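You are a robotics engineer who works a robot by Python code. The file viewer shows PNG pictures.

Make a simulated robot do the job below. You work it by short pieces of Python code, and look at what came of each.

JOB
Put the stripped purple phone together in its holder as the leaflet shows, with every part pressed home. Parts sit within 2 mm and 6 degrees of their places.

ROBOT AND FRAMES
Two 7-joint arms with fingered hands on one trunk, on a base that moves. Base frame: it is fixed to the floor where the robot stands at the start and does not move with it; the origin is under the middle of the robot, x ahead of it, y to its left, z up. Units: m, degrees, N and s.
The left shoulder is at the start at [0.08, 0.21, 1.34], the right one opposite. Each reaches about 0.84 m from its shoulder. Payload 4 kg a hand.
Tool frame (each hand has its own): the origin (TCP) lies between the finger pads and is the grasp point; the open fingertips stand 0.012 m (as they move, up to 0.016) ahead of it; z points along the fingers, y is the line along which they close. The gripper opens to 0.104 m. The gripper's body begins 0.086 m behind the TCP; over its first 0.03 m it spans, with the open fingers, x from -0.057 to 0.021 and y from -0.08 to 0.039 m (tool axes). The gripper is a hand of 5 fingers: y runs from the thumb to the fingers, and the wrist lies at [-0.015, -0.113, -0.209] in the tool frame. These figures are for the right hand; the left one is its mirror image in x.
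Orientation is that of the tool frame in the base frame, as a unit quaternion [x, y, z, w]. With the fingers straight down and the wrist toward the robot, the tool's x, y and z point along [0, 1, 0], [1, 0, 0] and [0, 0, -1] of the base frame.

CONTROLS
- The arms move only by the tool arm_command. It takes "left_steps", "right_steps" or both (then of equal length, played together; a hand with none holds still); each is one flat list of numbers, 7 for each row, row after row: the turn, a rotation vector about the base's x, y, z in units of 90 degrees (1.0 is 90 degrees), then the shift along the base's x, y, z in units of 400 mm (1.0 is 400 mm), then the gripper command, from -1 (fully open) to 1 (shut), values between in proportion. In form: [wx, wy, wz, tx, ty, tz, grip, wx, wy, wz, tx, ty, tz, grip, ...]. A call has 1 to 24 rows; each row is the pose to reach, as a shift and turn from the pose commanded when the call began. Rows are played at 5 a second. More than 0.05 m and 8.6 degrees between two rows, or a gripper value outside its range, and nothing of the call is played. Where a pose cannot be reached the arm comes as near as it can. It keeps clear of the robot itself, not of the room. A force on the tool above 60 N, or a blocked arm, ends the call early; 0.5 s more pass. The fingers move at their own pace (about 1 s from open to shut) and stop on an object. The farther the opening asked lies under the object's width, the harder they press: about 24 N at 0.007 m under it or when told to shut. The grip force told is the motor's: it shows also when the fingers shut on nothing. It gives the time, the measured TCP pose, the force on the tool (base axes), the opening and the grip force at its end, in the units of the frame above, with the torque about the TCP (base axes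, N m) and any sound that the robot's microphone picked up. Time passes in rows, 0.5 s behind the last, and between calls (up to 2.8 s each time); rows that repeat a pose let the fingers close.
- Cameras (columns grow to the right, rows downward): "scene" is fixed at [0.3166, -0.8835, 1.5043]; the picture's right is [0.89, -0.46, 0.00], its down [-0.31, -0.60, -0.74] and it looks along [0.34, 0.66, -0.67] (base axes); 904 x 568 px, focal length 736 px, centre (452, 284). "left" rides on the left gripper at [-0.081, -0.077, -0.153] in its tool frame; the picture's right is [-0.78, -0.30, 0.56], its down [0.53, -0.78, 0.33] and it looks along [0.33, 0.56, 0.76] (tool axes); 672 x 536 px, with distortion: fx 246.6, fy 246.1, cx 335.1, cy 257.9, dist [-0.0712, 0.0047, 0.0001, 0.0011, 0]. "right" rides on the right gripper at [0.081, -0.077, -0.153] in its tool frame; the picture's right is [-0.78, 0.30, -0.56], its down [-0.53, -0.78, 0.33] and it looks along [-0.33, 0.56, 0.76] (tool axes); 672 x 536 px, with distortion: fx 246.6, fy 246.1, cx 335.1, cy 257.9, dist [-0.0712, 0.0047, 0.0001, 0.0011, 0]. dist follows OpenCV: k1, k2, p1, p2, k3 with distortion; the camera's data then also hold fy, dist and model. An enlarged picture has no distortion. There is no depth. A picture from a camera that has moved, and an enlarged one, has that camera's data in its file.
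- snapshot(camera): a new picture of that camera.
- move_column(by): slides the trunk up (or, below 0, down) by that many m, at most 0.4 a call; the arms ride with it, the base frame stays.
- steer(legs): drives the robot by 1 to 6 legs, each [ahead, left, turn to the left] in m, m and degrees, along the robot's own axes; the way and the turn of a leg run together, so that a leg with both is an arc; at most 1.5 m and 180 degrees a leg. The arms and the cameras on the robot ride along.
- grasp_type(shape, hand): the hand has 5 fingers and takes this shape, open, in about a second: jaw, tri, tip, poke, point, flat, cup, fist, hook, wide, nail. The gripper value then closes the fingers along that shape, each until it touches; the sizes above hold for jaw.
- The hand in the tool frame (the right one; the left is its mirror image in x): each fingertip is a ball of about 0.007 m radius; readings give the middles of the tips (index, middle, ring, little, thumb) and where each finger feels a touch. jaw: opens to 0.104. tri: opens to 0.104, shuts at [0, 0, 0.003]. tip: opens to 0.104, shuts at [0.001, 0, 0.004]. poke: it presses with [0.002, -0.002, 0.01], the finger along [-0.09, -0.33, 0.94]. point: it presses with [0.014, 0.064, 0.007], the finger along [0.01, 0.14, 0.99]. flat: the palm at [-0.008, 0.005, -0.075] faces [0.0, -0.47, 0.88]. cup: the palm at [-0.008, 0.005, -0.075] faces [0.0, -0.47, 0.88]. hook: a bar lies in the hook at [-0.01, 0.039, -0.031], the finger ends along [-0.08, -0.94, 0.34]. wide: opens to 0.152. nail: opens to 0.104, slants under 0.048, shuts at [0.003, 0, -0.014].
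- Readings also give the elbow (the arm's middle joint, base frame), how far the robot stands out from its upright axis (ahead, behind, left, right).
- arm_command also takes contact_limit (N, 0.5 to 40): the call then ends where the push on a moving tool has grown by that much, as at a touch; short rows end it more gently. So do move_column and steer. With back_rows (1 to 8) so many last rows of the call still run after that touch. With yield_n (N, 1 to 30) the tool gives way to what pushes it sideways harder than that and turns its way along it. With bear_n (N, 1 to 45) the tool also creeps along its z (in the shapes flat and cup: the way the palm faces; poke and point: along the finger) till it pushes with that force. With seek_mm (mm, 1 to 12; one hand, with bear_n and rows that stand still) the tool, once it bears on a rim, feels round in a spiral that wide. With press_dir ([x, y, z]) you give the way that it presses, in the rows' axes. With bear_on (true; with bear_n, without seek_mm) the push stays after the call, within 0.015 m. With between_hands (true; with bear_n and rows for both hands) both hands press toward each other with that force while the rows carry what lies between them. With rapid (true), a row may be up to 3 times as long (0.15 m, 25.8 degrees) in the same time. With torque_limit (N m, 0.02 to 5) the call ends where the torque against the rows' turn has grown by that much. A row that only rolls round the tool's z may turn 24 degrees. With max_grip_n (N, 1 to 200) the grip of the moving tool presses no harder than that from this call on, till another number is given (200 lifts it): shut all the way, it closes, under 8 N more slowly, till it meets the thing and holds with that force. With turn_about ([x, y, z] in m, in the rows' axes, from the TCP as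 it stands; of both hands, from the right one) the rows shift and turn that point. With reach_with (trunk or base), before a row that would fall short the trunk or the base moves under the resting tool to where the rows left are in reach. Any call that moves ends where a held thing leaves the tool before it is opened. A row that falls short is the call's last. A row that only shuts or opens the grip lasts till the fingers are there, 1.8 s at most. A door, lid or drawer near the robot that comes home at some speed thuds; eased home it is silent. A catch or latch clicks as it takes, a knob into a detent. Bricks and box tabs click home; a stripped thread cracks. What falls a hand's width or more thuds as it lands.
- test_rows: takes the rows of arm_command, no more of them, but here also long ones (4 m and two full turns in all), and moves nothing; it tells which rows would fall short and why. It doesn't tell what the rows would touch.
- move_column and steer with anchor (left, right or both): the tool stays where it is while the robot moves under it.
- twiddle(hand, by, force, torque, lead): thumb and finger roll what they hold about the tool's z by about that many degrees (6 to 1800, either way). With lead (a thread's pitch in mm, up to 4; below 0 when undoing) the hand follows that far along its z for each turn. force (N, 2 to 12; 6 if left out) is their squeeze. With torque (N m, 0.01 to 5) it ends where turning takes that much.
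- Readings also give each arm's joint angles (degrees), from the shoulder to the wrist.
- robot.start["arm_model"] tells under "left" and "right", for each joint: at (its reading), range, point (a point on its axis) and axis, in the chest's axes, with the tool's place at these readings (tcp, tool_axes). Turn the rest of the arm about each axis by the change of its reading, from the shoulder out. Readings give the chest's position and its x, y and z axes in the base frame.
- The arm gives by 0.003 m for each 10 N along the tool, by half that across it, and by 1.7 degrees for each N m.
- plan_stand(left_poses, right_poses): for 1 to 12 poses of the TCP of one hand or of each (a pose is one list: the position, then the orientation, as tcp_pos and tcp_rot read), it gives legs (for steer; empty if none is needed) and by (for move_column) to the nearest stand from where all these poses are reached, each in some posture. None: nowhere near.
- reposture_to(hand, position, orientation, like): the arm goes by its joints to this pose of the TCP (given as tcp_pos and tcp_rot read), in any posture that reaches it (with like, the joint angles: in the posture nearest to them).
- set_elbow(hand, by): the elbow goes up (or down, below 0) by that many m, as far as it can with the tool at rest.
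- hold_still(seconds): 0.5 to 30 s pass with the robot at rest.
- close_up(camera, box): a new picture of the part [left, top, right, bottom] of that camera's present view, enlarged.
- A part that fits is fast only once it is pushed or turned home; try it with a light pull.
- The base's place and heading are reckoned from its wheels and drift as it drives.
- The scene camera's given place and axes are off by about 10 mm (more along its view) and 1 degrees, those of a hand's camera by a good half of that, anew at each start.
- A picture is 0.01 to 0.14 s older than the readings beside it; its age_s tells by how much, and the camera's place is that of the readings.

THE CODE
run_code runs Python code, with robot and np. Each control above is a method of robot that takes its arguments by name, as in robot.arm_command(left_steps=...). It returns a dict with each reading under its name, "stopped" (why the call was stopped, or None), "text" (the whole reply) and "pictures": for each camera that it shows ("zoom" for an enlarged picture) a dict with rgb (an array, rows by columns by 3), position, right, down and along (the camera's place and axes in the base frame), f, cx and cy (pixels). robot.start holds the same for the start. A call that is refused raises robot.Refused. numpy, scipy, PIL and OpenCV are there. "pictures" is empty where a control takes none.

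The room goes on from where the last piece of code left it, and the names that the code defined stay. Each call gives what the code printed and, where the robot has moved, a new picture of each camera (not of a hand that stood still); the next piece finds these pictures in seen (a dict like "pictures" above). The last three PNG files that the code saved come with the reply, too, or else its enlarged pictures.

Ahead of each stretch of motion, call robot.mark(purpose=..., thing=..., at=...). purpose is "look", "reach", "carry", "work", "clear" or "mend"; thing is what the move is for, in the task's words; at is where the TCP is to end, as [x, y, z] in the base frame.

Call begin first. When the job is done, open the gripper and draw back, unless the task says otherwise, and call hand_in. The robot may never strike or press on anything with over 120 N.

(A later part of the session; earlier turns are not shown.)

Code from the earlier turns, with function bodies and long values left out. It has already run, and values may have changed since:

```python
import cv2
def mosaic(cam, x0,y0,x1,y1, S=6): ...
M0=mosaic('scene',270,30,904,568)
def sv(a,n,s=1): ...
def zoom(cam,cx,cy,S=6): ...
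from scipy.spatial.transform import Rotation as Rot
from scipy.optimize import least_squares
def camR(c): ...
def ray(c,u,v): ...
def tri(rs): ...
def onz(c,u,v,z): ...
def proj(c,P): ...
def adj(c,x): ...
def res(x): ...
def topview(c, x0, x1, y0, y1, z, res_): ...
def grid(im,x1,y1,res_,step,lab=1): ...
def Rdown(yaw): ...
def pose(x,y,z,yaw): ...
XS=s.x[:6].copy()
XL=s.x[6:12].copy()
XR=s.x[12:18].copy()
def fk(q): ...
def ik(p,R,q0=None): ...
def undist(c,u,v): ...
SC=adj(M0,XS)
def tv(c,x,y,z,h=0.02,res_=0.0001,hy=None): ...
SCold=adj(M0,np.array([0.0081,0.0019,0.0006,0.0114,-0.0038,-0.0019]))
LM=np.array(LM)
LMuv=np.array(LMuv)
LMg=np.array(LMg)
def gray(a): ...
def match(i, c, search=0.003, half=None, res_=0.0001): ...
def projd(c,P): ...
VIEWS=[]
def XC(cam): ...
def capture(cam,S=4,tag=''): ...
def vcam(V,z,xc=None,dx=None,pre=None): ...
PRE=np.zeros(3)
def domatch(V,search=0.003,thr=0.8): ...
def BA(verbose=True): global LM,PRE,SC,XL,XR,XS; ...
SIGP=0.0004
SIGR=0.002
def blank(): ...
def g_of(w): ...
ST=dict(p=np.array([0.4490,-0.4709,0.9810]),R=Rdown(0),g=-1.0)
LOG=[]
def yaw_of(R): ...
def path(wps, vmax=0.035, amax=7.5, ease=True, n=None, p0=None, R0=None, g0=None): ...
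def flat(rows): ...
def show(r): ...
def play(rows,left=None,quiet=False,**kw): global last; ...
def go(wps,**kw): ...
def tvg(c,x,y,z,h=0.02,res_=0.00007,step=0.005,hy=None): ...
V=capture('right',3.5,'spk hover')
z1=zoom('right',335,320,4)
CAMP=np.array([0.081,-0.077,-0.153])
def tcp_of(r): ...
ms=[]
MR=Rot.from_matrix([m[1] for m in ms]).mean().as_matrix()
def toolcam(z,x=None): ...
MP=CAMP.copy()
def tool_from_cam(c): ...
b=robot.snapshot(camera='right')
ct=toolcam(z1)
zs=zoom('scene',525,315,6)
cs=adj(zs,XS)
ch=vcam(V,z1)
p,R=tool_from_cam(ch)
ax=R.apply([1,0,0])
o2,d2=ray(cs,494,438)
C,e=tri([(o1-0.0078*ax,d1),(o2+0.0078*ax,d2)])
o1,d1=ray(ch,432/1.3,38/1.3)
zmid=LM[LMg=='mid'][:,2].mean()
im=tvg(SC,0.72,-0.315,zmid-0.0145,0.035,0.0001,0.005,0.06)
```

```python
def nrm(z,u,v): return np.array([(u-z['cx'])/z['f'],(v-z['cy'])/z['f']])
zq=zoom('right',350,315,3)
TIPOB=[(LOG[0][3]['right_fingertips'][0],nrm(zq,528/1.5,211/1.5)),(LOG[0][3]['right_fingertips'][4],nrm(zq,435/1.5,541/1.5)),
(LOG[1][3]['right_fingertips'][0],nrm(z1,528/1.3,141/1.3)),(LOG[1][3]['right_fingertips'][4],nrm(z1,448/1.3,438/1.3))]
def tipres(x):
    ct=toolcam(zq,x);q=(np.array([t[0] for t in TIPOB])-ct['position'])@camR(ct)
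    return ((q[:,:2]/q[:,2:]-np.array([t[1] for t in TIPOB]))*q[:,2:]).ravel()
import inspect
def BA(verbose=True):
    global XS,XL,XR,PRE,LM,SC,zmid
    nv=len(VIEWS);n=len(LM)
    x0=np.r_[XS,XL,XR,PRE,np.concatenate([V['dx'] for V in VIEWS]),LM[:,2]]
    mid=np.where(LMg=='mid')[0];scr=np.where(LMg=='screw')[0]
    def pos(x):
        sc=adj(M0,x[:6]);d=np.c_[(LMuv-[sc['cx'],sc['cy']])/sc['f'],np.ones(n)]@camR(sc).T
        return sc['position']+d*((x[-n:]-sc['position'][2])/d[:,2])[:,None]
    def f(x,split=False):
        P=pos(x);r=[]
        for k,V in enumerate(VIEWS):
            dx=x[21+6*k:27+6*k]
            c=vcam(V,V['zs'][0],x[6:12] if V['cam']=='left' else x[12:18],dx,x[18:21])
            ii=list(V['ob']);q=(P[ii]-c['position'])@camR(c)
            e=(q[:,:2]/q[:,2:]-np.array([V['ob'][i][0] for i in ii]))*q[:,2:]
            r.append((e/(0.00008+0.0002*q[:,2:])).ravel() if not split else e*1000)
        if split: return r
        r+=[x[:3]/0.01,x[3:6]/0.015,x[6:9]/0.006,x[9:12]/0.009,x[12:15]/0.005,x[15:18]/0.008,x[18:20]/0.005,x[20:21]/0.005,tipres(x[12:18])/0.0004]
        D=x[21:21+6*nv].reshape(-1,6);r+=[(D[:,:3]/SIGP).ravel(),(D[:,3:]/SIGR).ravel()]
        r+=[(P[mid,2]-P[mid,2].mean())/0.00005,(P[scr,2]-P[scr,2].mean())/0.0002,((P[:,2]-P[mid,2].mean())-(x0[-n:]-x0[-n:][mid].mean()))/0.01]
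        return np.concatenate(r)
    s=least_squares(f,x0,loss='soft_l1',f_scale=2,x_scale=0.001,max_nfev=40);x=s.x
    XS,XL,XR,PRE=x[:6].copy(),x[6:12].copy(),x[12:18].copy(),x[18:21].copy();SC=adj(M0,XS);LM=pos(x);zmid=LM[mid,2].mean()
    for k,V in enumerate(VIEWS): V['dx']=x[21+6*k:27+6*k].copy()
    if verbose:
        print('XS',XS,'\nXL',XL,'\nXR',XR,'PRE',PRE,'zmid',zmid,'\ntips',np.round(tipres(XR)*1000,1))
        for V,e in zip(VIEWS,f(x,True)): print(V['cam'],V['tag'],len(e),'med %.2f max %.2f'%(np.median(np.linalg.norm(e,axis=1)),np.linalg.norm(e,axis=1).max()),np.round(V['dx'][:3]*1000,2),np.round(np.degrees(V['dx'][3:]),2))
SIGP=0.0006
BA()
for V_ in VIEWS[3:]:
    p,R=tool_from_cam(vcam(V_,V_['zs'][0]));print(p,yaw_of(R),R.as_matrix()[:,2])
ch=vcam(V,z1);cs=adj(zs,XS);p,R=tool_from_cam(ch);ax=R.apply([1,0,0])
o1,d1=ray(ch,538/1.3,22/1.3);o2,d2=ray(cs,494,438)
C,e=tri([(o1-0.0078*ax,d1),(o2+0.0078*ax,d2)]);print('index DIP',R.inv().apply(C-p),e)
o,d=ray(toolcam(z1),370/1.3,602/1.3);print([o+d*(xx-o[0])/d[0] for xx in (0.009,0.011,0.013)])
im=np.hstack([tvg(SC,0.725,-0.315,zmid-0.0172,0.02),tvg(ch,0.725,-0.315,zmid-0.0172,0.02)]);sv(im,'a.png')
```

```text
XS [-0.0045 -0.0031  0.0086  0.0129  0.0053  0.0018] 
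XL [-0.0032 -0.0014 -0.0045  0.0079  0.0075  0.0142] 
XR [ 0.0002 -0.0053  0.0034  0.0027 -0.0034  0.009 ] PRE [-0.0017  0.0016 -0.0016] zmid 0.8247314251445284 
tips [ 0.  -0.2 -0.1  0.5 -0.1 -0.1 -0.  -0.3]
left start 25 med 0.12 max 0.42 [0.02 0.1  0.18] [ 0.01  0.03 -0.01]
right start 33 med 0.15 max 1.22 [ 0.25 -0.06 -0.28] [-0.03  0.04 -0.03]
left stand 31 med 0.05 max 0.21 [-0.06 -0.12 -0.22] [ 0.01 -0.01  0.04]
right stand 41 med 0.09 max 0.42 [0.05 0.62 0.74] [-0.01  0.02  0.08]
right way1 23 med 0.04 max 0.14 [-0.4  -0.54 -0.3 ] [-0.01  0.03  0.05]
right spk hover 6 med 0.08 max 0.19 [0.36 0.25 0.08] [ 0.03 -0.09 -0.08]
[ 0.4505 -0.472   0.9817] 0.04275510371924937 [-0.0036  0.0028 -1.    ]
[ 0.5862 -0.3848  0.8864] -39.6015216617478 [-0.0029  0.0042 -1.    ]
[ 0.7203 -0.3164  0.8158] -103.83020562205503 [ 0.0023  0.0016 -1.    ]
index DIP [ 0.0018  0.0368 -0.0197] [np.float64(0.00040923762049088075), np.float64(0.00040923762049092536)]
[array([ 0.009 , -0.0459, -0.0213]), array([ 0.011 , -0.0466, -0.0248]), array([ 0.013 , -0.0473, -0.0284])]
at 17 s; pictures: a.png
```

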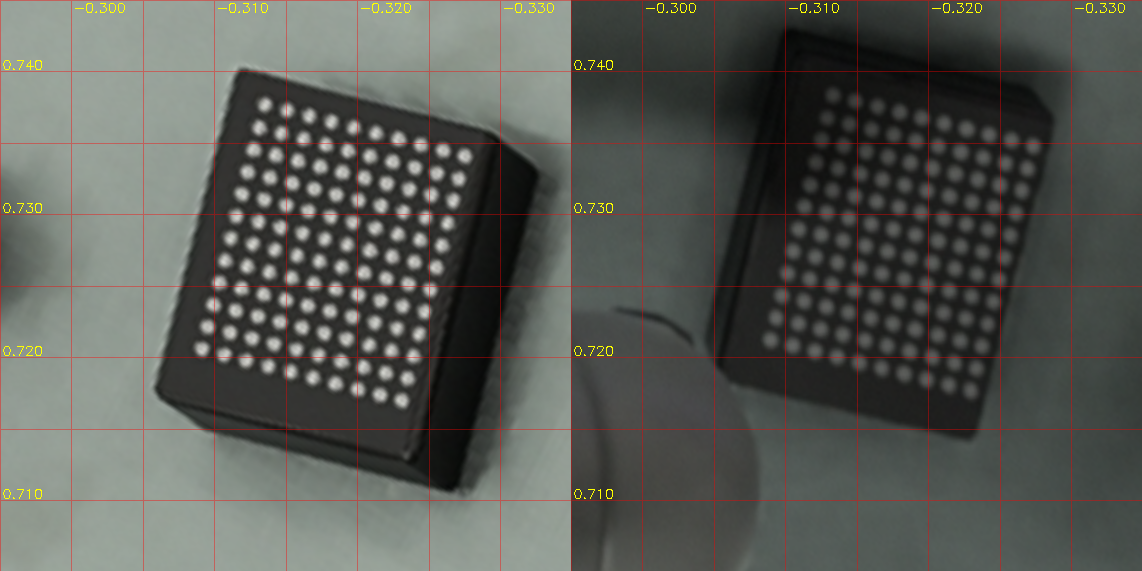

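```python
def locate(S=3.5,tag='',ba=False,search=0.003):
    # tool pose in the map, from the hand camera
    V=capture('right',S,tag);n=domatch(V,search)
    if not ba: VIEWS.pop()
    if n>=3:
        ii=list(V['ob']);o=np.array([V['ob'][i][0] for i in ii])
        def f(dx):
            c=vcam(V,V['zs'][0],dx=dx);q=(LM[ii]-c['position'])@camR(c)
            return np.r_[((q[:,:2]/q[:,2:]-o)*q[:,2:]/(0.00008+0.0002*q[:,2:])).ravel(),dx[:3]/SIGP,dx[3:]/SIGR]
        s=least_squares(f,np.zeros(6),loss='soft_l1',x_scale=0.001);V['dx']=s.x;V['rms']=np.median(np.abs(s.fun[:-6]))
    if ba: BA(False)
    p,R=tool_from_cam(vcam(V,V['zs'][0]));V['p']=p;V['R']=R
    print('seen',n,'tool',p,'yaw %.2f'%yaw_of(R),'z',R.as_matrix()[:,2],'cmd',ST['p'],'dx',np.round(V['dx'][:3]*1000,1))
    return V
go([([0.7255,-0.3195,0.818],-50,g_of(0.034)),([0.7255,-0.3195,0.812],-13.9,g_of(0.034)),([0.7255,-0.3195,0.803],-13.9,g_of(0.034))],vmax=0.01,amax=8)
V=locate(tag='spk2',ba=True)
z1=zoom('right',335,320,4); sv(z1['rgb'],'a.png',1.3)
sv(zoom('scene',525,325,6)['rgb'],'b.png')
```

```text
stop: None | t 20.0 pos [0.7246, -0.3184, 0.8048] cmd [ 0.7255 -0.3195  0.803 ] yaw -13.8 F [0.3, -0.2, -0.3] w 0.034 gf 0.1 tips [0.002, 0.0239, -0.0146] [0.0015, -0.0236, -0.015]
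   > right joints allow a turn about the tool's z of: [100.0, -110.0]
seen 9 tool [ 0.7256 -0.3201  0.8045] yaw -13.79 z [-0.0019  0.0059 -1.    ] cmd [ 0.7255 -0.3195  0.803 ] dx [-0.4 -0.4  0.3]
at 20 s; pictures: scene, right, a.png, b.png
```

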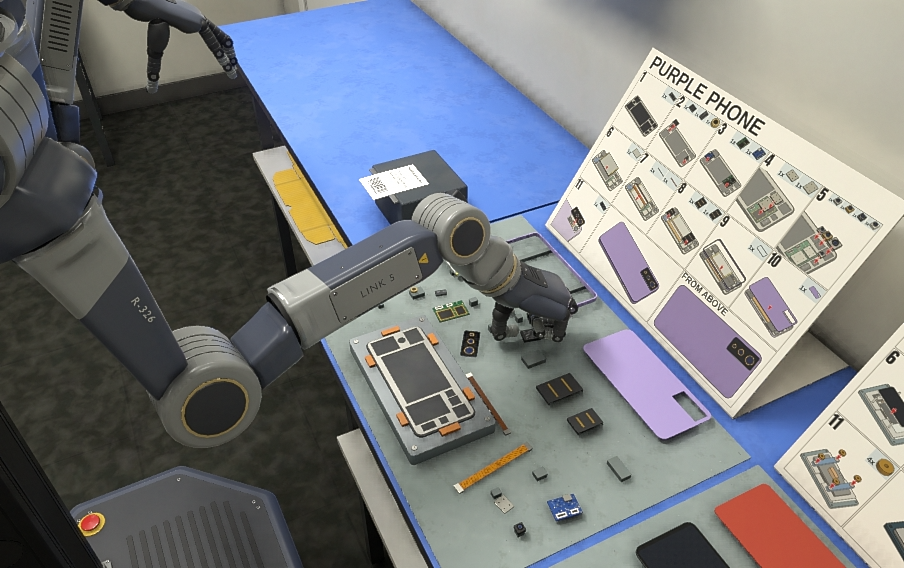

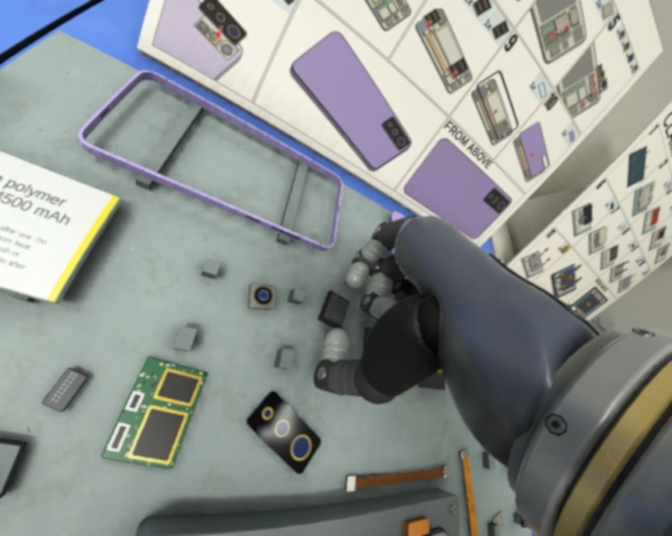

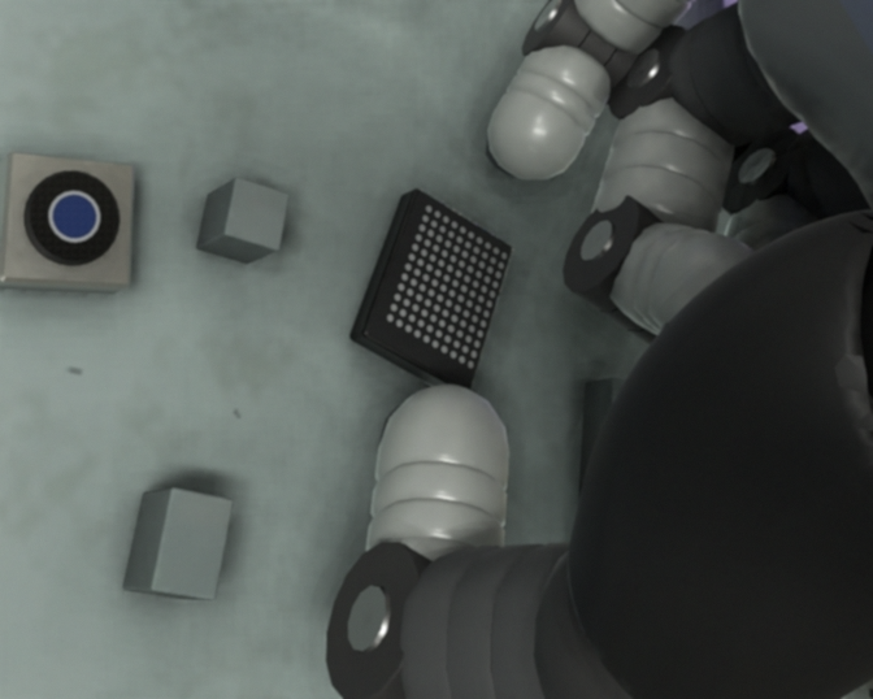

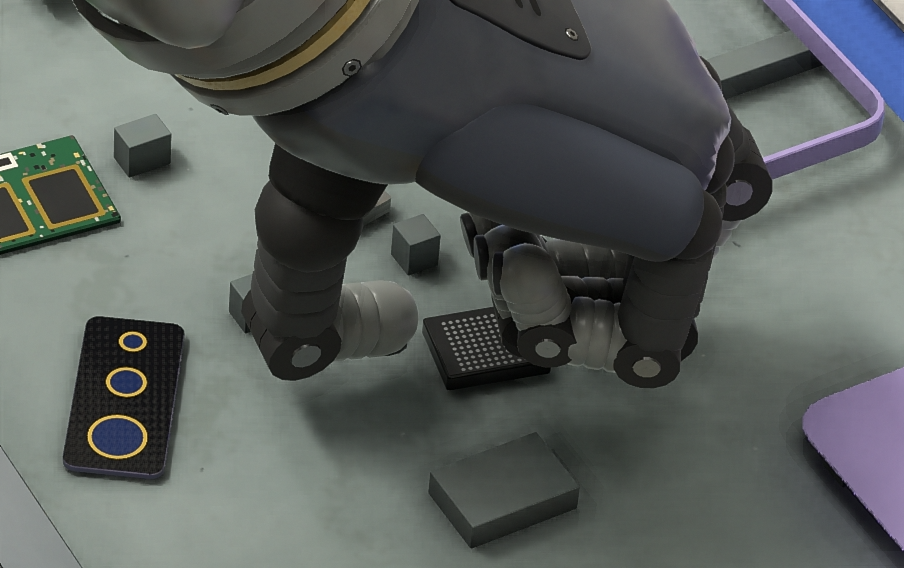

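```python
def still(n,d=(0,0,0),g=None): return [[0,0,0,*d,ST['g'] if g is None else g]]*n
r=play([[0,0,0,0.0005,0,-0.002,ST['g']]]+still(4,(0.0005,0,-0.004)),bear_n=3)
print(r['text'][r['text'].find('right_tcp_pos'):])
z1=zoom('right',335,320,4); sv(z1['rgb'],'a.png',1.0)
```

```text
stop: None | t 21.5 pos [0.7254, -0.3177, 0.7949] cmd [ 0.726  -0.3195  0.7949] yaw -14.0 F [-0.1, -0.5, 2.1] w 0.0335 gf 0.0 tips [0.002, 0.0239, -0.0146] [0.0015, -0.0236, -0.015]
   > right_mean force: [-0.04, 0.04, 0.49]
   > right_touch: [[0.0054, 0.0197, -0.007], -, -, -, -]
   > right joints allow a turn about the tool's z of: [100.0, -110.0]
right_tcp_pos: [0.7254, -0.3177, 0.7949]
right_tcp_rot: [0.788, 0.616, 0.002, -0.001]
right_wrist_force: [-0.1, -0.5, 2.1]
right_mean force: [-0.04, 0.04, 0.49]
right_moment: [0.0, -0.05, -0.04]
right_gripper_width: 0.0335
right_gripper_force: 0.0
right_shape: nail
right_fingertips: [[0.002, 0.0239, -0.0146], [-0.0087, -0.0048, -0.0473], [-0.0249, -0.0071, -0.0554], [-0.0355, -0.0081, -0.0609], [0.0015, -0.0236, -0.015]]
right_touch: [[0.0054, 0.0197, -0.007], -, -, -, -]
right_joint angles: [19.4, 24.8, -29.0, 73.0, -3.1, -60.7, 25.6]
right_elbow: [0.315, -0.3544, 0.9581]
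right joints allow a turn about the tool's z of: [100.0, -110.0]
trunk travel left (down, up): [-0.615, 0.225]
robot x, y, heading: [0.1363, -0.0982, 0.0]
stands out: [0.655, 0.27, 0.381, 0.312]
chest position: [0.1384, -0.0987, 1.2392]
chest axes: [[1.0, 0.0012, -0.0017], [-0.0012, 1.0, -0.0002], [0.0017, 0.0002, 1.0]]
at 22 s; pictures: scene, right, a.png
```

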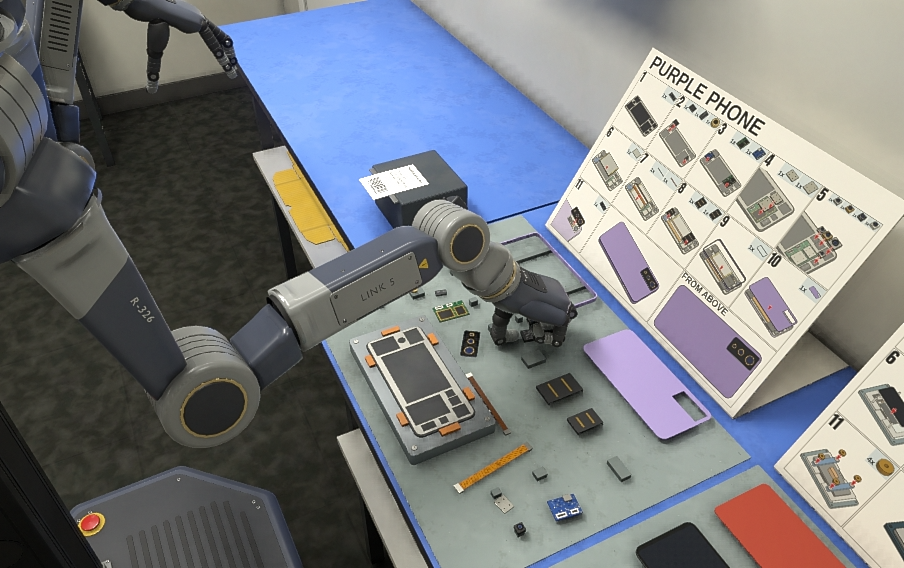

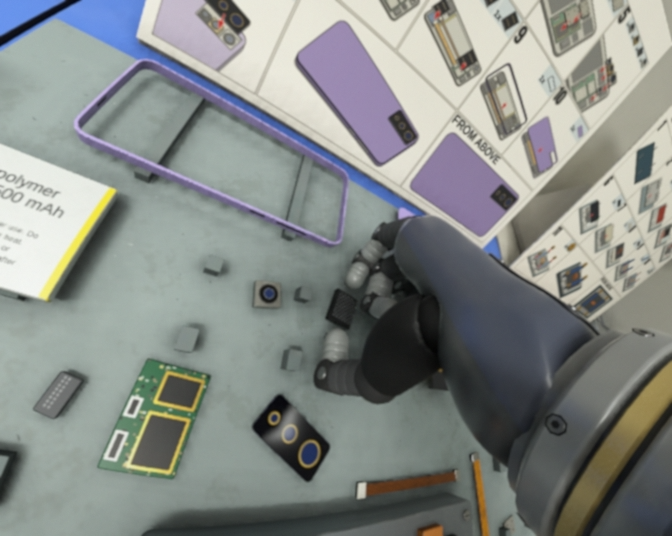

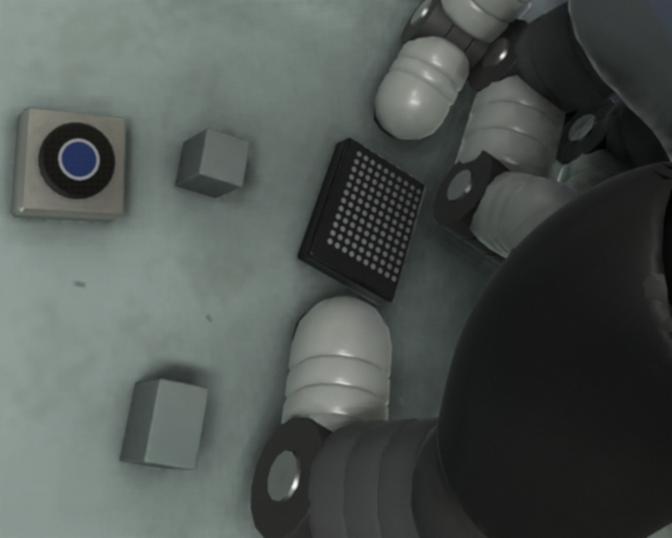

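```python
r=play(still(1,g=1),bear_n=3,max_grip_n=5)
robot.mark(purpose='carry',thing='loudspeaker',at=[0.58,-0.265,0.82])
r=play([[0,0,0,0,0,0.008*k,1] for k in (0.5,1.5,2.5,3.5)])
z1=zoom('right',335,320,5); sv(z1['rgb'],'a.png',1.0)
sv(zoom('scene',520,315,6)['rgb'],'b.png')
```

```text
stop: None | t 23.0 pos [0.7252, -0.3174, 0.7946] cmd [ 0.726  -0.3195  0.7946] yaw -14.0 F [-0.3, 0.7, 3.6] w 0.0204 gf 4.7 tips [0.0025, 0.0171, -0.0132] [0.0025, -0.0181, -0.0149]
   > right_touch: [[0.0008, 0.0112, -0.0089], -, -, -, [0.0001, -0.0126, -0.0096]]
   > right joints allow a turn about the tool's z of: [100.0, -110.0]
stop: None | t 24.2 pos [0.7261, -0.3171, 0.8227] cmd [ 0.726  -0.3195  0.8226] yaw -14.0 F [0.6, 0.3, -0.8] w 0.02 gf 5.3 tips [0.0025, 0.0171, -0.0132] [0.0025, -0.0181, -0.0149]
   > right_touch: [[0.0003, 0.012, -0.0106], -, -, -, [0.0012, -0.0124, -0.0096]]
   > right joints allow a turn about the tool's z of: [100.0, -110.0]
at 24 s; pictures: scene, right, a.png, b.png
```

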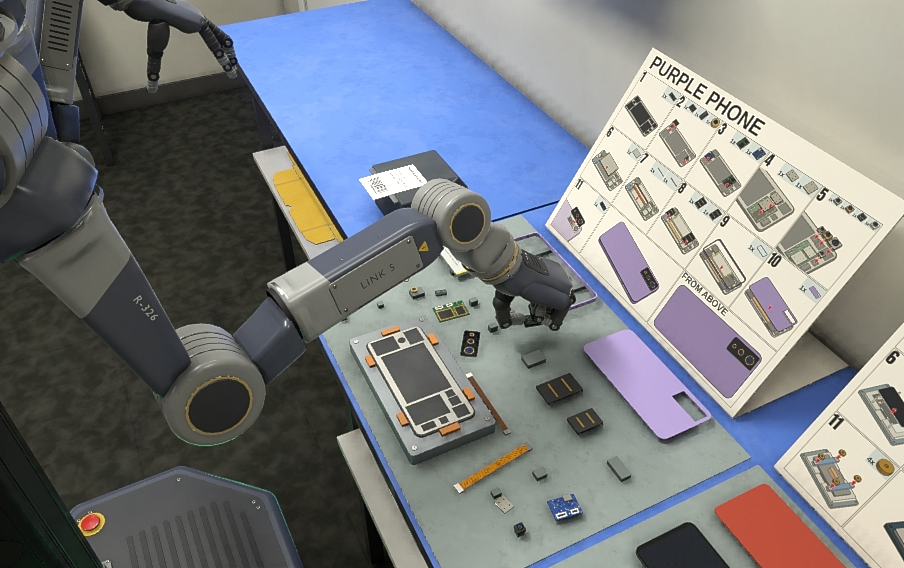

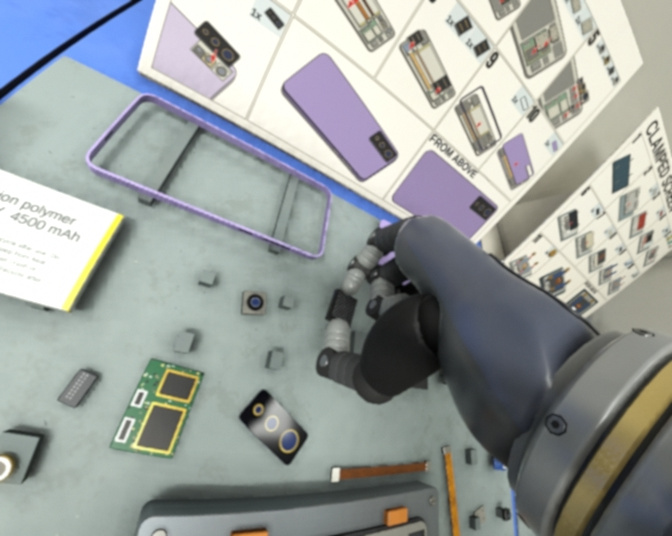

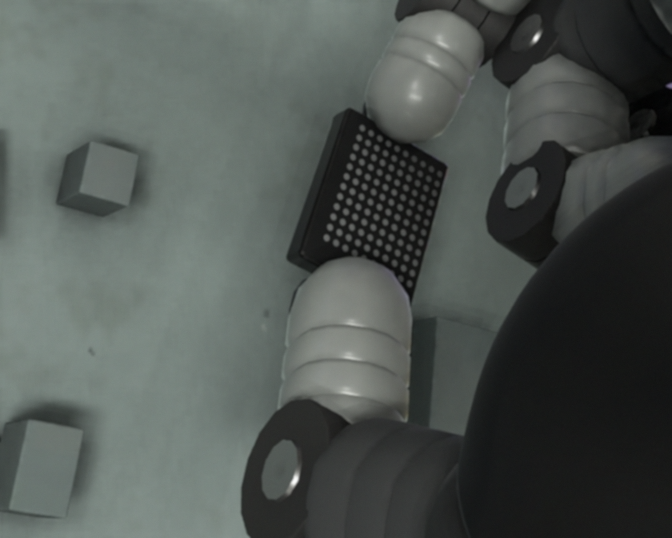

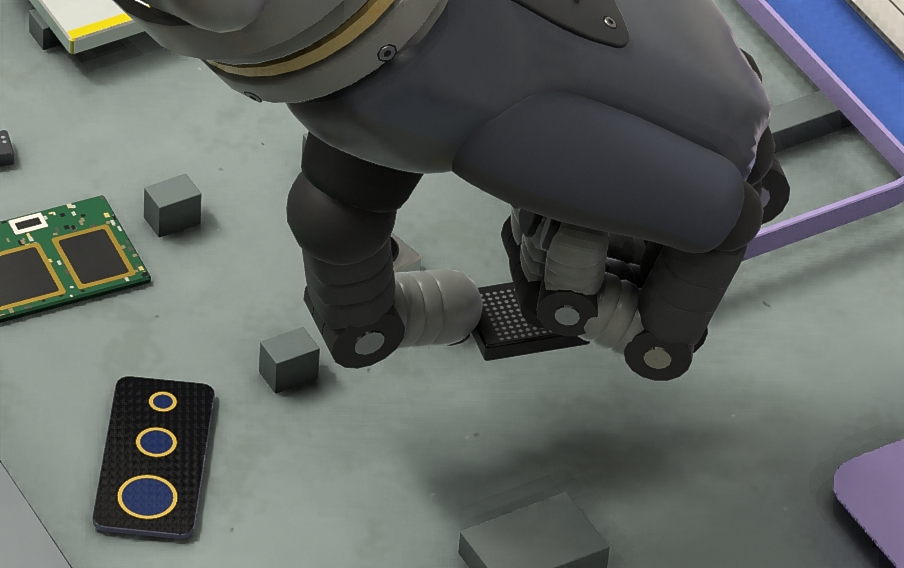

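```python
from scipy.ndimage import map_coordinates, gaussian_filter
def R2(a): a=np.radians(a);return np.array([[np.cos(a),-np.sin(a)],[np.sin(a),np.cos(a)]])
def rview(c,o,yaw,z,hx,hy,res_=0.00007):
    # view in a frame at o (x,y), turned by yaw; up=+u, left=+v
    us=hx-np.arange(int(round(2*hx/res_)))*res_;vs=hy-np.arange(int(round(2*hy/res_)))*res_
    U,Vv=np.meshgrid(us,vs,indexing='ij');XY=np.stack([U.ravel(),Vv.ravel()],1)@R2(yaw).T+np.array(o[:2])
    uv=proj(c,np.c_[XY,np.full(len(XY),z)]).astype(np.float32)
    return cv2.remap(c['rgb'],uv[:,0].reshape(U.shape),uv[:,1].reshape(U.shape),cv2.INTER_CUBIC)
def fit_rect(c,x,y,yaw,lx,ly,z,sign=0,search=0.0008,frac=0.7,it=3,sides=(0,1,2,3),fix=False):
    # sign +1: brighter outside; -1: darker outside
    G=c.setdefault('_g',None)
    if G is None: G=c['_g']=cv2.GaussianBlur(gray(c['rgb']),(0,0),0.8)
    par=np.array([x,y,yaw,lx,ly],float)
    for _ in range(it):
        obs=[]
        for k in sides:
            n=np.array([[1,0],[0,1],[-1,0],[0,-1]][k],float);t=np.array([-n[1],n[0]]);h=abs(n@par[3:])/2;l=abs(t[0]*par[3]+t[1]*par[4])/2
            for s_ in np.linspace(-frac,frac,15):
                ds=np.linspace(-search,search,41);XY=((n*h+t*l*s_)[None]+ds[:,None]*n)@R2(par[2]).T+par[:2]
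                uv=proj(c,np.c_[XY,np.full(41,z)]);v=map_coordinates(G,[uv[:,1],uv[:,0]],order=3,prefilter=False);g=np.gradient(v)
                g=g*sign if sign else abs(g);j=np.argmax(g)
                if 0<j<40:
                    w=np.clip(g-0.6*g[j],0,None)*(abs(np.arange(41)-j)<8);obs.append((k,(XY*w[:,None]).sum(0)/max(w.sum(),1e-9)))
        def f(p):
            r=[]
            for k,q in obs:
                n=np.array([[1,0],[0,1],[-1,0],[0,-1]][k],float);r.append(((R2(p[2]).T@(q-p[:2]))@n-abs(n@p[3:])/2)*1e4)
            return np.r_[r,(p[3:]-[lx,ly])*(1e6 if fix else 1e2),(p[:2]-[x,y])*1e2,(p[2]-yaw)*0.01]
        s=least_squares(f,par,loss='cauchy',x_scale=[1e-4,1e-4,0.1,1e-4,1e-4]);par=s.x;search=max(search*0.6,0.0005)
    return par,np.median(abs(s.fun[:-5]))/10
def fromT(c,r_,z):
    uv=proj(SCold,[0.88-r_*0.0004,-0.06-c*0.0004,0.790])[0];return onz(SC,uv[0],uv[1],z)
PT={'spk':(430,692,494,744),'sub':(428,779,492,861),'bat':(501,702,718,856),'main':(726,751,806,868),'camS':(726,706,753,734),'camG':(757,704,789,737),'camB':(795,700,837,742),'camW':(811,772,836,797),'ear':(810,813,835,856)}
def pockets():
    out={}
    for k,(c0,r0,c1,r1) in PT.items():
        a=fromT(c0,r0,zmid);b=fromT(c1,r1,zmid);m=(a+b)/2
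        out[k]=fit_rect(SC,m[0],m[1],-0.7,abs(a-b)[0],abs(a-b)[1],zmid,sign=1,search=0.0012)
    return out
PK=pockets()
for k,(p,e) in PK.items(): print(k,np.round(p*[1000,1000,1,1000,1000],2),'%.3f'%e)
V=locate(tag='spk3',ba=False)
ch=vcam(V,z1);zs=zoom('scene',520,315,6);cs=adj(zs,XS)
c0=V['p']+V['R'].apply([0.0022,-0.0005,-0.0112])
def ov(c,o,yaw,z,lx,ly,hx=None,hy=None,res_=0.00007,col=(0,255,0),extra=()):
    hx=hx or lx/2+0.005;hy=hy or ly/2+0.005
    im=np.ascontiguousarray(rview(c,o,yaw,z,hx,hy,res_))
    m=im.mean();im=np.clip(255*(im/255.)**(0.7 if m<110 else 1),0,255).astype(np.uint8)
    px=lambda u,v:(int(round((hy-v)/res_)),int(round((hx-u)/res_)))
    cv2.rectangle(im,px(lx/2,ly/2),px(-lx/2,-ly/2),col,1);cv2.drawMarker(im,px(0,0),col,cv2.MARKER_CROSS,12,1)
    for (u,v,a,b) in extra: cv2.rectangle(im,px(u+a/2,v+b/2),px(u-a/2,v-b/2),(255,0,255),1)
    return im
sv(np.hstack([ov(c,c0,-13.9,c0[2],0.0238,0.0187) for c in (ch,cs)]),'a.png')
```

```text
spk [ 580.7  -265.83   -1.35   19.58   24.5 ] 0.012
sub [ 541.77 -264.9    -1.34   31.55   24.5 ] 0.005
bat [ 556.93 -321.66   -1.36   58.52   82.39] 0.006
main [ 544.56 -380.77   -1.35   44.54   30.51] 0.005
camS [ 578.75 -371.1    -1.42   10.57   10.54] 0.006
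camG [ 578.46 -383.57   -1.32   12.58   12.55] 0.005
camB [ 578.07 -400.04   -1.35   16.58   16.53] 0.006
camW [ 554.04 -402.77   -1.35    9.59    9.55] 0.005
ear [ 535.07 -402.31   -1.34   16.58    9.55] 0.005
seen 9 tool [ 0.7261 -0.3196  0.8227] yaw -13.84 z [-0.0011  0.0048 -1.    ] cmd [ 0.726  -0.3195  0.8226] dx [1.  0.2 0.5]
at 24 s; pictures: a.png
```

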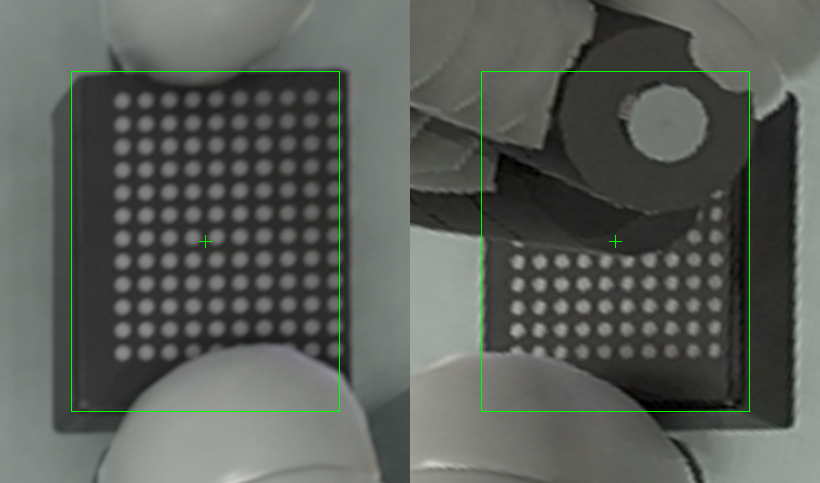

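```python
rows=path([([0.70,-0.31,0.842],5,1),([0.60,-0.27,0.842],80,1),([0.5826,-0.2654,0.832],88.65,1),([0.5826,-0.2654,0.822],88.65,1)],vmax=0.02,amax=7.5)
print(len(rows));t=robot.test_rows(right_steps=flat(rows))['text'];print(t[:300])
if t.startswith('every row'):
    play(rows)
    V=locate(tag='spk4',ba=True)
    z1=zoom('right',335,310,5);sv(z1['rgb'],'a.png')
```

```text
18
every row is in reach
right fingertips at the last pose, as now bent (base frame): [[0.58, -0.247, 0.835], [0.592, -0.267, 0.878], [0.608, -0.271, 0.885], [0.619, -0.271, 0.89], [0.579, -0.282, 0.836]]
stop: None | t 28.2 pos [0.582, -0.2647, 0.8228] cmd [ 0.5826 -0.2654  0.822 ] yaw 88.6 F [0.0, 0.5, -0.4] w 0.02 gf 5.5 tips [0.0025, 0.0171, -0.0132] [0.0025, -0.0181, -0.0149]
   > right_touch: [[0.001, 0.0121, -0.0098], -, -, -, [0.0, -0.012, -0.0088]]
   > right joints allow a turn about the tool's z of: [170.0, -130.0]
seen 13 tool [ 0.5823 -0.2639  0.8219] yaw 88.63 z [-0.0058  0.0017 -1.    ] cmd [ 0.5826 -0.2654  0.822 ] dx [0.4 0.8 0. ]
at 28 s; pictures: scene, right, a.png
```

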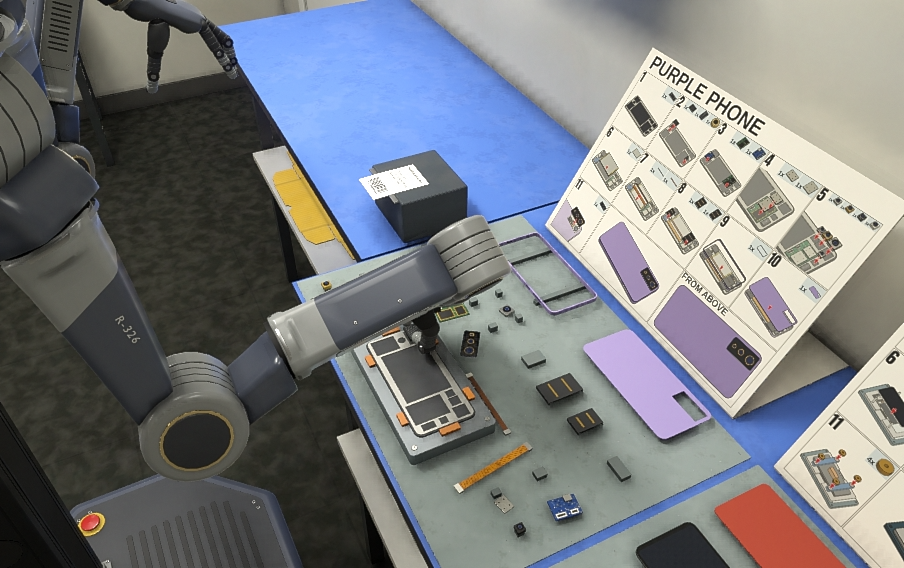

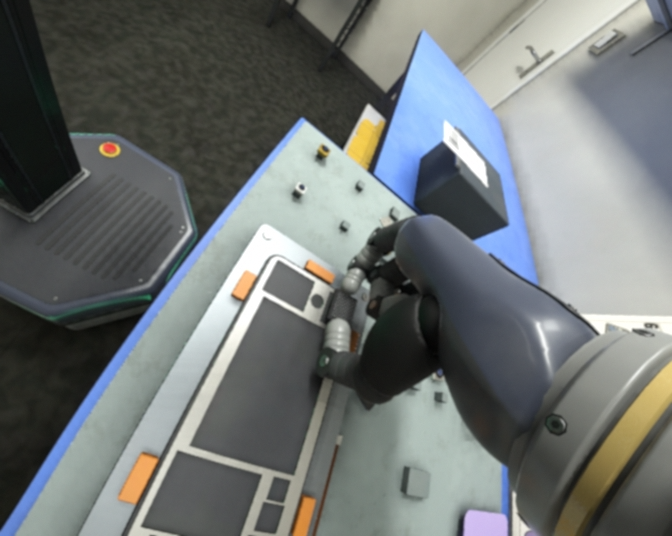

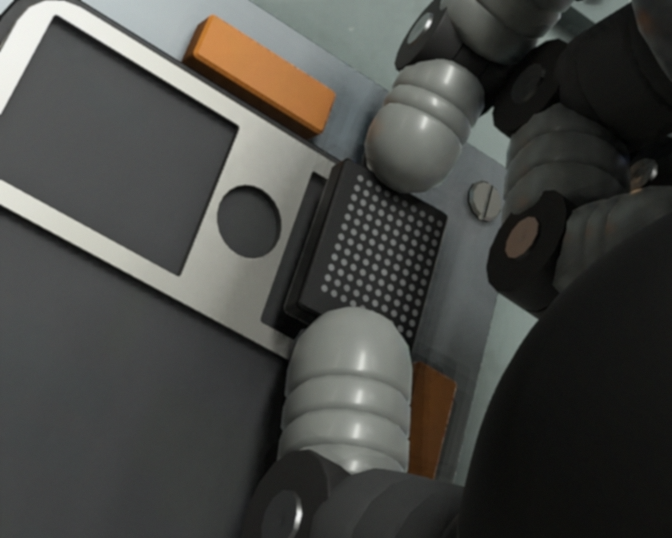

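```python
BA(); PK=pockets(); print(PK['spk'],PK['bat'])
def pose_fit(views,p0,R0,tex=None,edges=None,occ=None,sp=(0.001,0.001,0.001),sr=(4,4,4),search=0.0008,its=4,blur=(0.0003,0.00012)):
    # views: adjusted cameras. tex: (pts Nx3 in part frame, ref camera, ref p, ref R). edges: list (per view) of (A,B,polarity) segments in part frame
    x=np.zeros(6);sp=np.array(sp);sr=np.radians(sr)
    def T(x,P): return p0+x[:3]+(R0*Rot.from_rotvec(x[3:])).apply(P)
    def visible(c,W):
        ok=np.ones(len(W),bool);o=np.array(c['position']);d=W-o;L=np.linalg.norm(d,axis=1);d=d/L[:,None]
        for q,rad in (occ or []):
            t=d@(q-o);ok&=~((np.linalg.norm(np.cross(d,q-o),axis=1)<rad)&(t<L+rad*0.3))
        uv=proj(c,W);H,Wd=c['rgb'].shape[:2];return ok&(uv[:,0]>6)&(uv[:,0]<Wd-6)&(uv[:,1]>6)&(uv[:,1]<H-6)
    def hp(c,W,b):
        uv=proj(c,W);s=c['f']/np.linalg.norm(W.mean(0)-c['position']);a=np.clip((uv.min(0)-60).astype(int),0,None);e=(uv.max(0)+60).astype(int)
        G=np.log(gray(np.ascontiguousarray(c['rgb'][a[1]:e[1],a[0]:e[0]]))+10);G=cv2.GaussianBlur(G,(0,0),max(b*s,0.6))-cv2.GaussianBlur(G,(0,0),0.001*s)
        return lambda W:map_coordinates(G,(proj(c,W)-a).T[::-1],order=1,mode='nearest')
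    for it in range(its):
        terms=[];info=[]
        for k,c in enumerate(views):
            if tex is not None:
                P,cr,pr,Rr=tex;b=blur[0] if it<its//2 else blur[1];ok=visible(c,T(x,P))
                if ok.sum()>100:
                    Pk=P[ok];I0=hp(cr,pr+Rr.apply(Pk),b)(pr+Rr.apply(Pk));I0=(I0-I0.mean())/I0.std();fn=hp(c,T(x,Pk),b)
                    def t_(x,Pk=Pk,I0=I0,fn=fn):
                        I=fn(T(x,Pk));I=(I-I.mean())/I.std();return (I-I0)*1.5
                    terms.append(t_);info.append(('tex',k,len(Pk)))
            if edges is not None:
                G=cv2.GaussianBlur(np.log(c['rgb'].astype(np.float32)+15),(0,0),0.9);Ps=[];Ns=[];Us=[]
                for A_,B_,pol in edges[k]:
                    A_=np.array(A_,float);B_=np.array(B_,float);n=max(2,min(40,int(np.linalg.norm(B_-A_)/0.0005)))
                    P_=A_+(B_-A_)*np.linspace(0.05,0.95,n)[:,None];W=T(x,P_);ok=visible(c,W);uv=proj(c,W);tt=proj(c,T(x,P_+(B_-A_)*0.01))-uv;tt/=np.linalg.norm(tt,axis=1)[:,None]
                    s=c['f']/np.linalg.norm(W[0]-c['position']);ds=np.linspace(-1,1,31)*search*s*(1 if it<2 else 0.5)
                    for j in np.where(ok)[0]:
                        nn=np.array([-tt[j,1],tt[j,0]]);q=uv[j]+ds[:,None]*nn
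                        g=np.stack([np.gradient(map_coordinates(G[...,ch_],q.T[::-1],order=1,mode='nearest')) for ch_ in range(3)],1)
                        g=np.linalg.norm(g,axis=1) if not pol else g.sum(1)*pol;m=np.argmax(g)
                        if 0<m<30 and g[m]>0.004:
                            w=np.clip(g-0.6*g[m],0,None)*(abs(np.arange(31)-m)<6);Ps.append(P_[j]);Ns.append(nn/s);Us.append(uv[j]+nn*(w@ds)/w.sum())
                if Ps:
                    def e_(x,c=c,Ps=np.array(Ps),Ns=np.array(Ns),Us=np.array(Us)): return ((proj(c,T(x,Ps))-Us)*Ns).sum(1)/0.0001
                    terms.append(e_);info.append(('edge',k,len(Ps)))
        s=least_squares(lambda x:np.concatenate([t(x) for t in terms]+[np.repeat(R0.inv().apply(x[:3])/sp,4),np.repeat(x[3:]/sr,4)]),x,loss='soft_l1',x_scale=[1e-4]*3+[1e-2]*3,diff_step=None,max_nfev=30);x=s.x
    print([(i,round(float(np.median(abs(t(x)))),2)) for i,t in zip(info,terms)])
    return p0+x[:3],R0*Rot.from_rotvec(x[3:])
def face(lx,ly,z=0,step=0.00015,m=0.0005,u0=0,v0=0):
    U,Vv=np.meshgrid(np.arange(-lx/2+m,lx/2-m,step),np.arange(-ly/2+m,ly/2-m,step));return np.c_[U.ravel()+u0,Vv.ravel()+v0,np.full(U.size,z)]
def Rz(a): return Rot.from_euler('z',a,degrees=True)
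def fingers(V,r=None,more=True):
    r=r or last;ti=np.array(r['right_fingertips'][0]);tt=np.array(r['right_fingertips'][4]);o=[]
    for s_ in np.linspace(0,1,6): o+=[(ti+s_*np.array([0,0.0145,-0.006]),0.0078),(tt+s_*np.array([0,-0.023,-0.008]),0.0088)]
    return [(V['p']+V['R'].apply(q),rad) for q,rad in o]
def eul(R): return np.round(R.as_euler('zyx',degrees=True),2)
def draw(c,p,R,segs,s=1,col=(0,255,0)):
    im=cv2.resize(c['rgb'],None,fx=s,fy=s,interpolation=cv2.INTER_CUBIC) if not isinstance(s,np.ndarray) else s
    k=im.shape[1]/c['rgb'].shape[1]
    for sg in segs:
        a,b=(proj(c,p+R.apply(np.array(sg[:2],float)))+0.5)*k-0.5
        cv2.line(im,tuple((a*16).astype(int)),tuple((b*16).astype(int)),col,1,cv2.LINE_AA,4)
    return im
def rect(lx,ly,z=0,u=0,v=0,pol=0):
    c=[(u+lx/2,v+ly/2,z),(u-lx/2,v+ly/2,z),(u-lx/2,v-ly/2,z),(u+lx/2,v-ly/2,z)];return [(c[i],c[(i+1)%4],pol) for i in range(4)]  # +v, -u, -v, +u sides
# the loudspeaker's start pose, in the frame of its final place (u=+x, v=+y)
V2=[v for v in VIEWS if v['tag']=='spk2'][0]
zt=zmid-0.0178;m=onz(SC,*proj(SCold,[0.88-361*0.0004,-0.06-635*0.0004,0.79])[0],zt)
par,e=fit_rect(SC,m[0],m[1],-13.9,0.0236,0.0186,zt,sign=1,sides=(0,1));print(par,e)
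sv(np.hstack([ov(SC,par[:2],par[2],zt,0.0236,0.0186,res_=0.00005)]),'a.png')
```

```text
XS [-0.004  -0.0026  0.0097  0.0129  0.004   0.0006] 
XL [-0.0022 -0.0009 -0.0046  0.0071  0.007   0.0128] 
XR [ 0.0003 -0.0048  0.004   0.0041 -0.0036  0.0081] PRE [-0.0018  0.0011 -0.0016] zmid 0.8247690885605847 
tips [ 0.1 -0.4 -0.1  0.5 -0.1 -0.2 -0.1 -0.4]
left start 25 med 0.13 max 0.43 [0.05 0.08 0.3 ] [ 0.01  0.03 -0.01]
right start 33 med 0.15 max 1.22 [ 0.2   0.03 -0.27] [-0.06  0.03 -0.05]
left stand 31 med 0.05 max 0.21 [-0.07 -0.09 -0.34] [ 0.01 -0.01  0.04]
right stand 41 med 0.10 max 0.41 [0.08 0.83 0.53] [-0.03  0.01  0.06]
right way1 23 med 0.03 max 0.13 [-0.13 -0.22 -0.59] [-0.04  0.02  0.03]
right spk hover 6 med 0.08 max 0.24 [0.97 0.23 0.22] [ 0.02 -0.05 -0.12]
right spk2 9 med 0.03 max 0.06 [-0.79 -0.42  0.13] [-0.03  0.03  0.1 ]
right spk4 13 med 0.05 max 0.40 [0.44 0.84 0.03] [ 0.03  0.01 -0.  ]
(array([ 0.5801, -0.2656, -1.2766,  0.0196,  0.0245]), np.float64(0.009182174276236611)) (array([ 0.5564, -0.3215, -1.2792,  0.0586,  0.0825]), np.float64(0.00632425420295582))
[  0.7259  -0.3174 -14.2652   0.0238   0.0189] 0.021934872283114158
at 28 s; pictures: a.png
```

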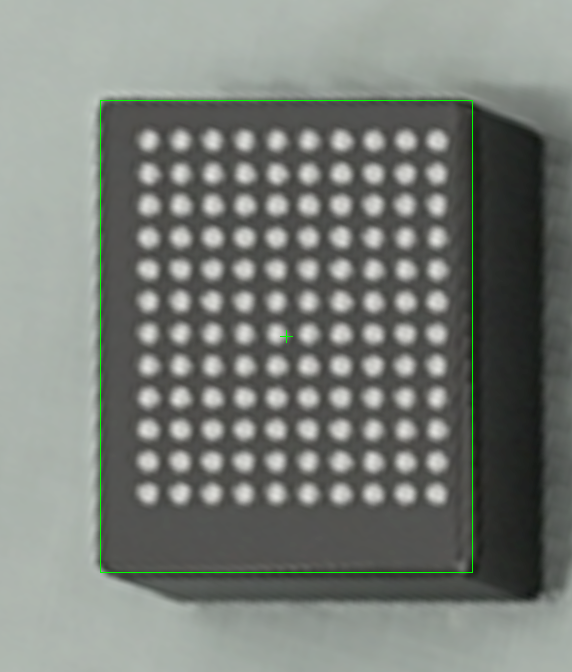

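```python
pr=np.r_[par[:2]+R2(par[2])@[0.00015,0.0002],zt];Rr=Rz(par[2])
tex=(face(0.024,0.019,m=0.001),SC,pr,Rr)
# height of the top from the view at the pick
c2=[vcam(V2,z) for z in V2['zs']]
Vl=dict(p=None);Vl['p'],Vl['R']=tool_from_cam(ch)
p1,R1=pose_fit([ch,cs],Vl['p']+Vl['R'].apply([0.0019,-0.0005,-0.0122]),Rz(-13.9),tex=tex,occ=fingers(Vl)+[(Vl['p']+Vl['R'].apply([-0.033,y_,-0.048]),0.011) for y_ in(0,0.01,0.02,0.03)])
inh=Vl['R'].inv().apply(p1-Vl['p']);print('lift: in hand',inh,eul(R1))
V['p'],V['R']=tool_from_cam(vcam(V,V['zs'][0]));cn=vcam(V,z1)
p2,Rp=pose_fit([cn],V['p']+V['R'].apply(inh),V['R']*Vl['R'].inv()*R1,tex=tex,occ=fingers(V),sp=(0.001,0.001,0.00002))
print('now',p2,V['R'].inv().apply(p2-V['p']),eul(Rp))
bot=p2+Rp.apply([0,0,-0.004]);print('bottom middle',bot,'off',(bot[:2]-PK['spk'][0][:2])*1000,'above',bot[2]-zmid)
im=draw(cn,p2,Rp,rect(0.024,0.019,-0.004)+rect(0.0232,0.0182),1.5)
pk=PK['spk'][0];im=draw(cn,np.r_[pk[:2],zmid],Rz(pk[2]),rect(pk[3],pk[4]),im,(255,0,0));sv(im,'a.png')
```

```text
[(('tex', 0, 14315), 0.32), (('tex', 1, 9930), 0.42)]
lift: in hand [ 0.0016 -0.0008 -0.0123] [-14.05   1.36  -2.22]
[(('tex', 0, 14323), 0.33)]
now [ 0.5805 -0.2648  0.8341] [ 0.0019 -0.0009 -0.0123] [88.49 -3.76 -0.78]
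bottom middle [ 0.5808 -0.2649  0.8302] off [0.6486 0.7557] above 0.005389254264919541
at 28 s; pictures: a.png
```

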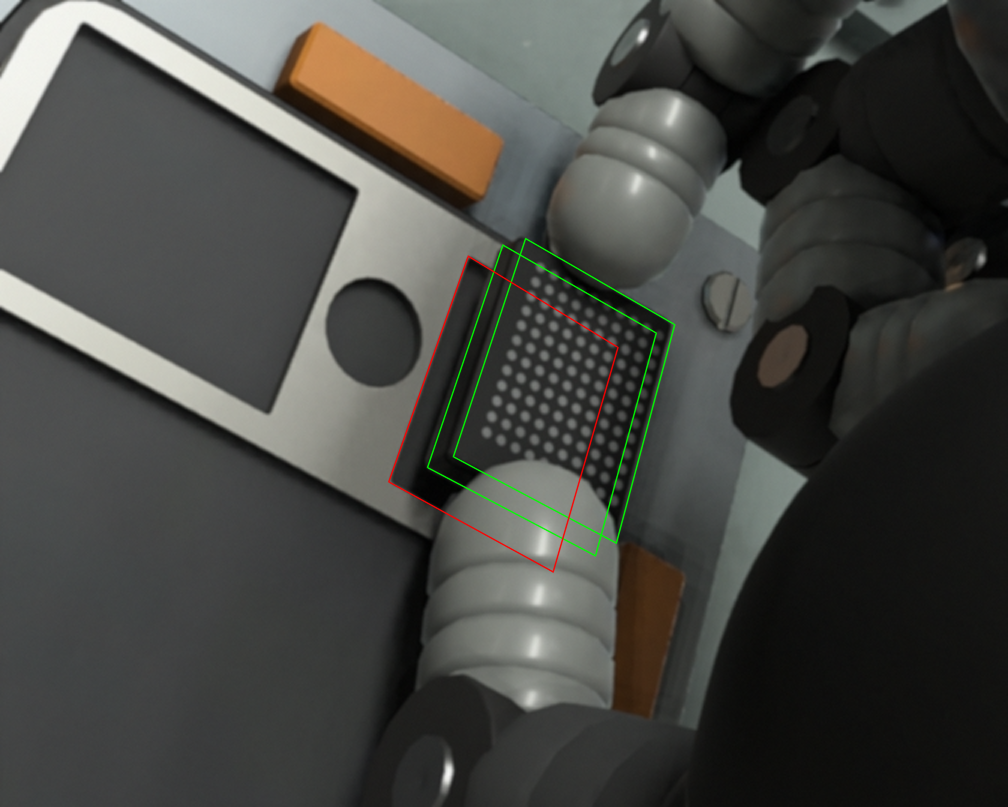

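```python
d=np.array([-0.00055,-0.00075])
r=play([[0,0,0,*d,-0.002,1]]+still(3,(*d,-0.0035)),bear_n=2)
def fit_now(tex,inh,Rin,S=3.5,zc=(335,310,5),**kw):
    V=locate(S);z=zoom('right',*zc);c=vcam(V,z);V['c']=c
    p,R=pose_fit([c],V['p']+V['R'].apply(inh),V['R']*Rin,tex=tex,occ=fingers(V),sp=(0.001,0.001,0.00002),**kw)
    print('part',p,'in hand',V['R'].inv().apply(p-V['p']),eul(R));return V,p,R
Rin=V['R'].inv()*Rp
V,p2,Rp=fit_now(tex,inh,Rin)
bot=p2+Rp.apply([0,0,-0.004]);print('off',(bot[:2]-pk[:2])*1000,'above',bot[2]-zmid)
im=draw(V['c'],p2,Rp,rect(0.024,0.019,-0.004),1.5);im=draw(V['c'],np.r_[pk[:2],zmid],Rz(pk[2]),rect(pk[3],pk[4]),im,(255,0,0));sv(im,'a.png')
```

```text
stop: None | t 29.2 pos [0.5824, -0.2647, 0.8162] cmd [ 0.582  -0.2662  0.8162] yaw 88.5 F [-1.2, -0.5, 3.8] w 0.0199 gf 4.4 tips [0.0025, 0.0171, -0.0132] [0.0025, -0.0181, -0.0149]
   > right_mean force: [-0.09, -0.12, 2.25]
   > right_touch: [[0.0002, 0.0121, -0.0091], -, -, -, [0.0001, -0.0127, -0.0076]]
   > right joints allow a turn about the tool's z of: [170.0, -130.0]
seen 12 tool [ 0.5818 -0.2647  0.8169] yaw 88.59 z [-0.0036  0.0014 -1.    ] cmd [ 0.582  -0.2661  0.8162] dx [ 0.5 -0.8  1. ]
[(('tex', 0, 13969), 0.29)]
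part [ 0.5801 -0.2661  0.8292] in hand [ 0.0017 -0.0014 -0.0122] [87.57 -3.95  1.01]
off [ 0.2979 -0.4271] above 0.00041511796720150596
at 29 s; pictures: scene, right, a.png
```

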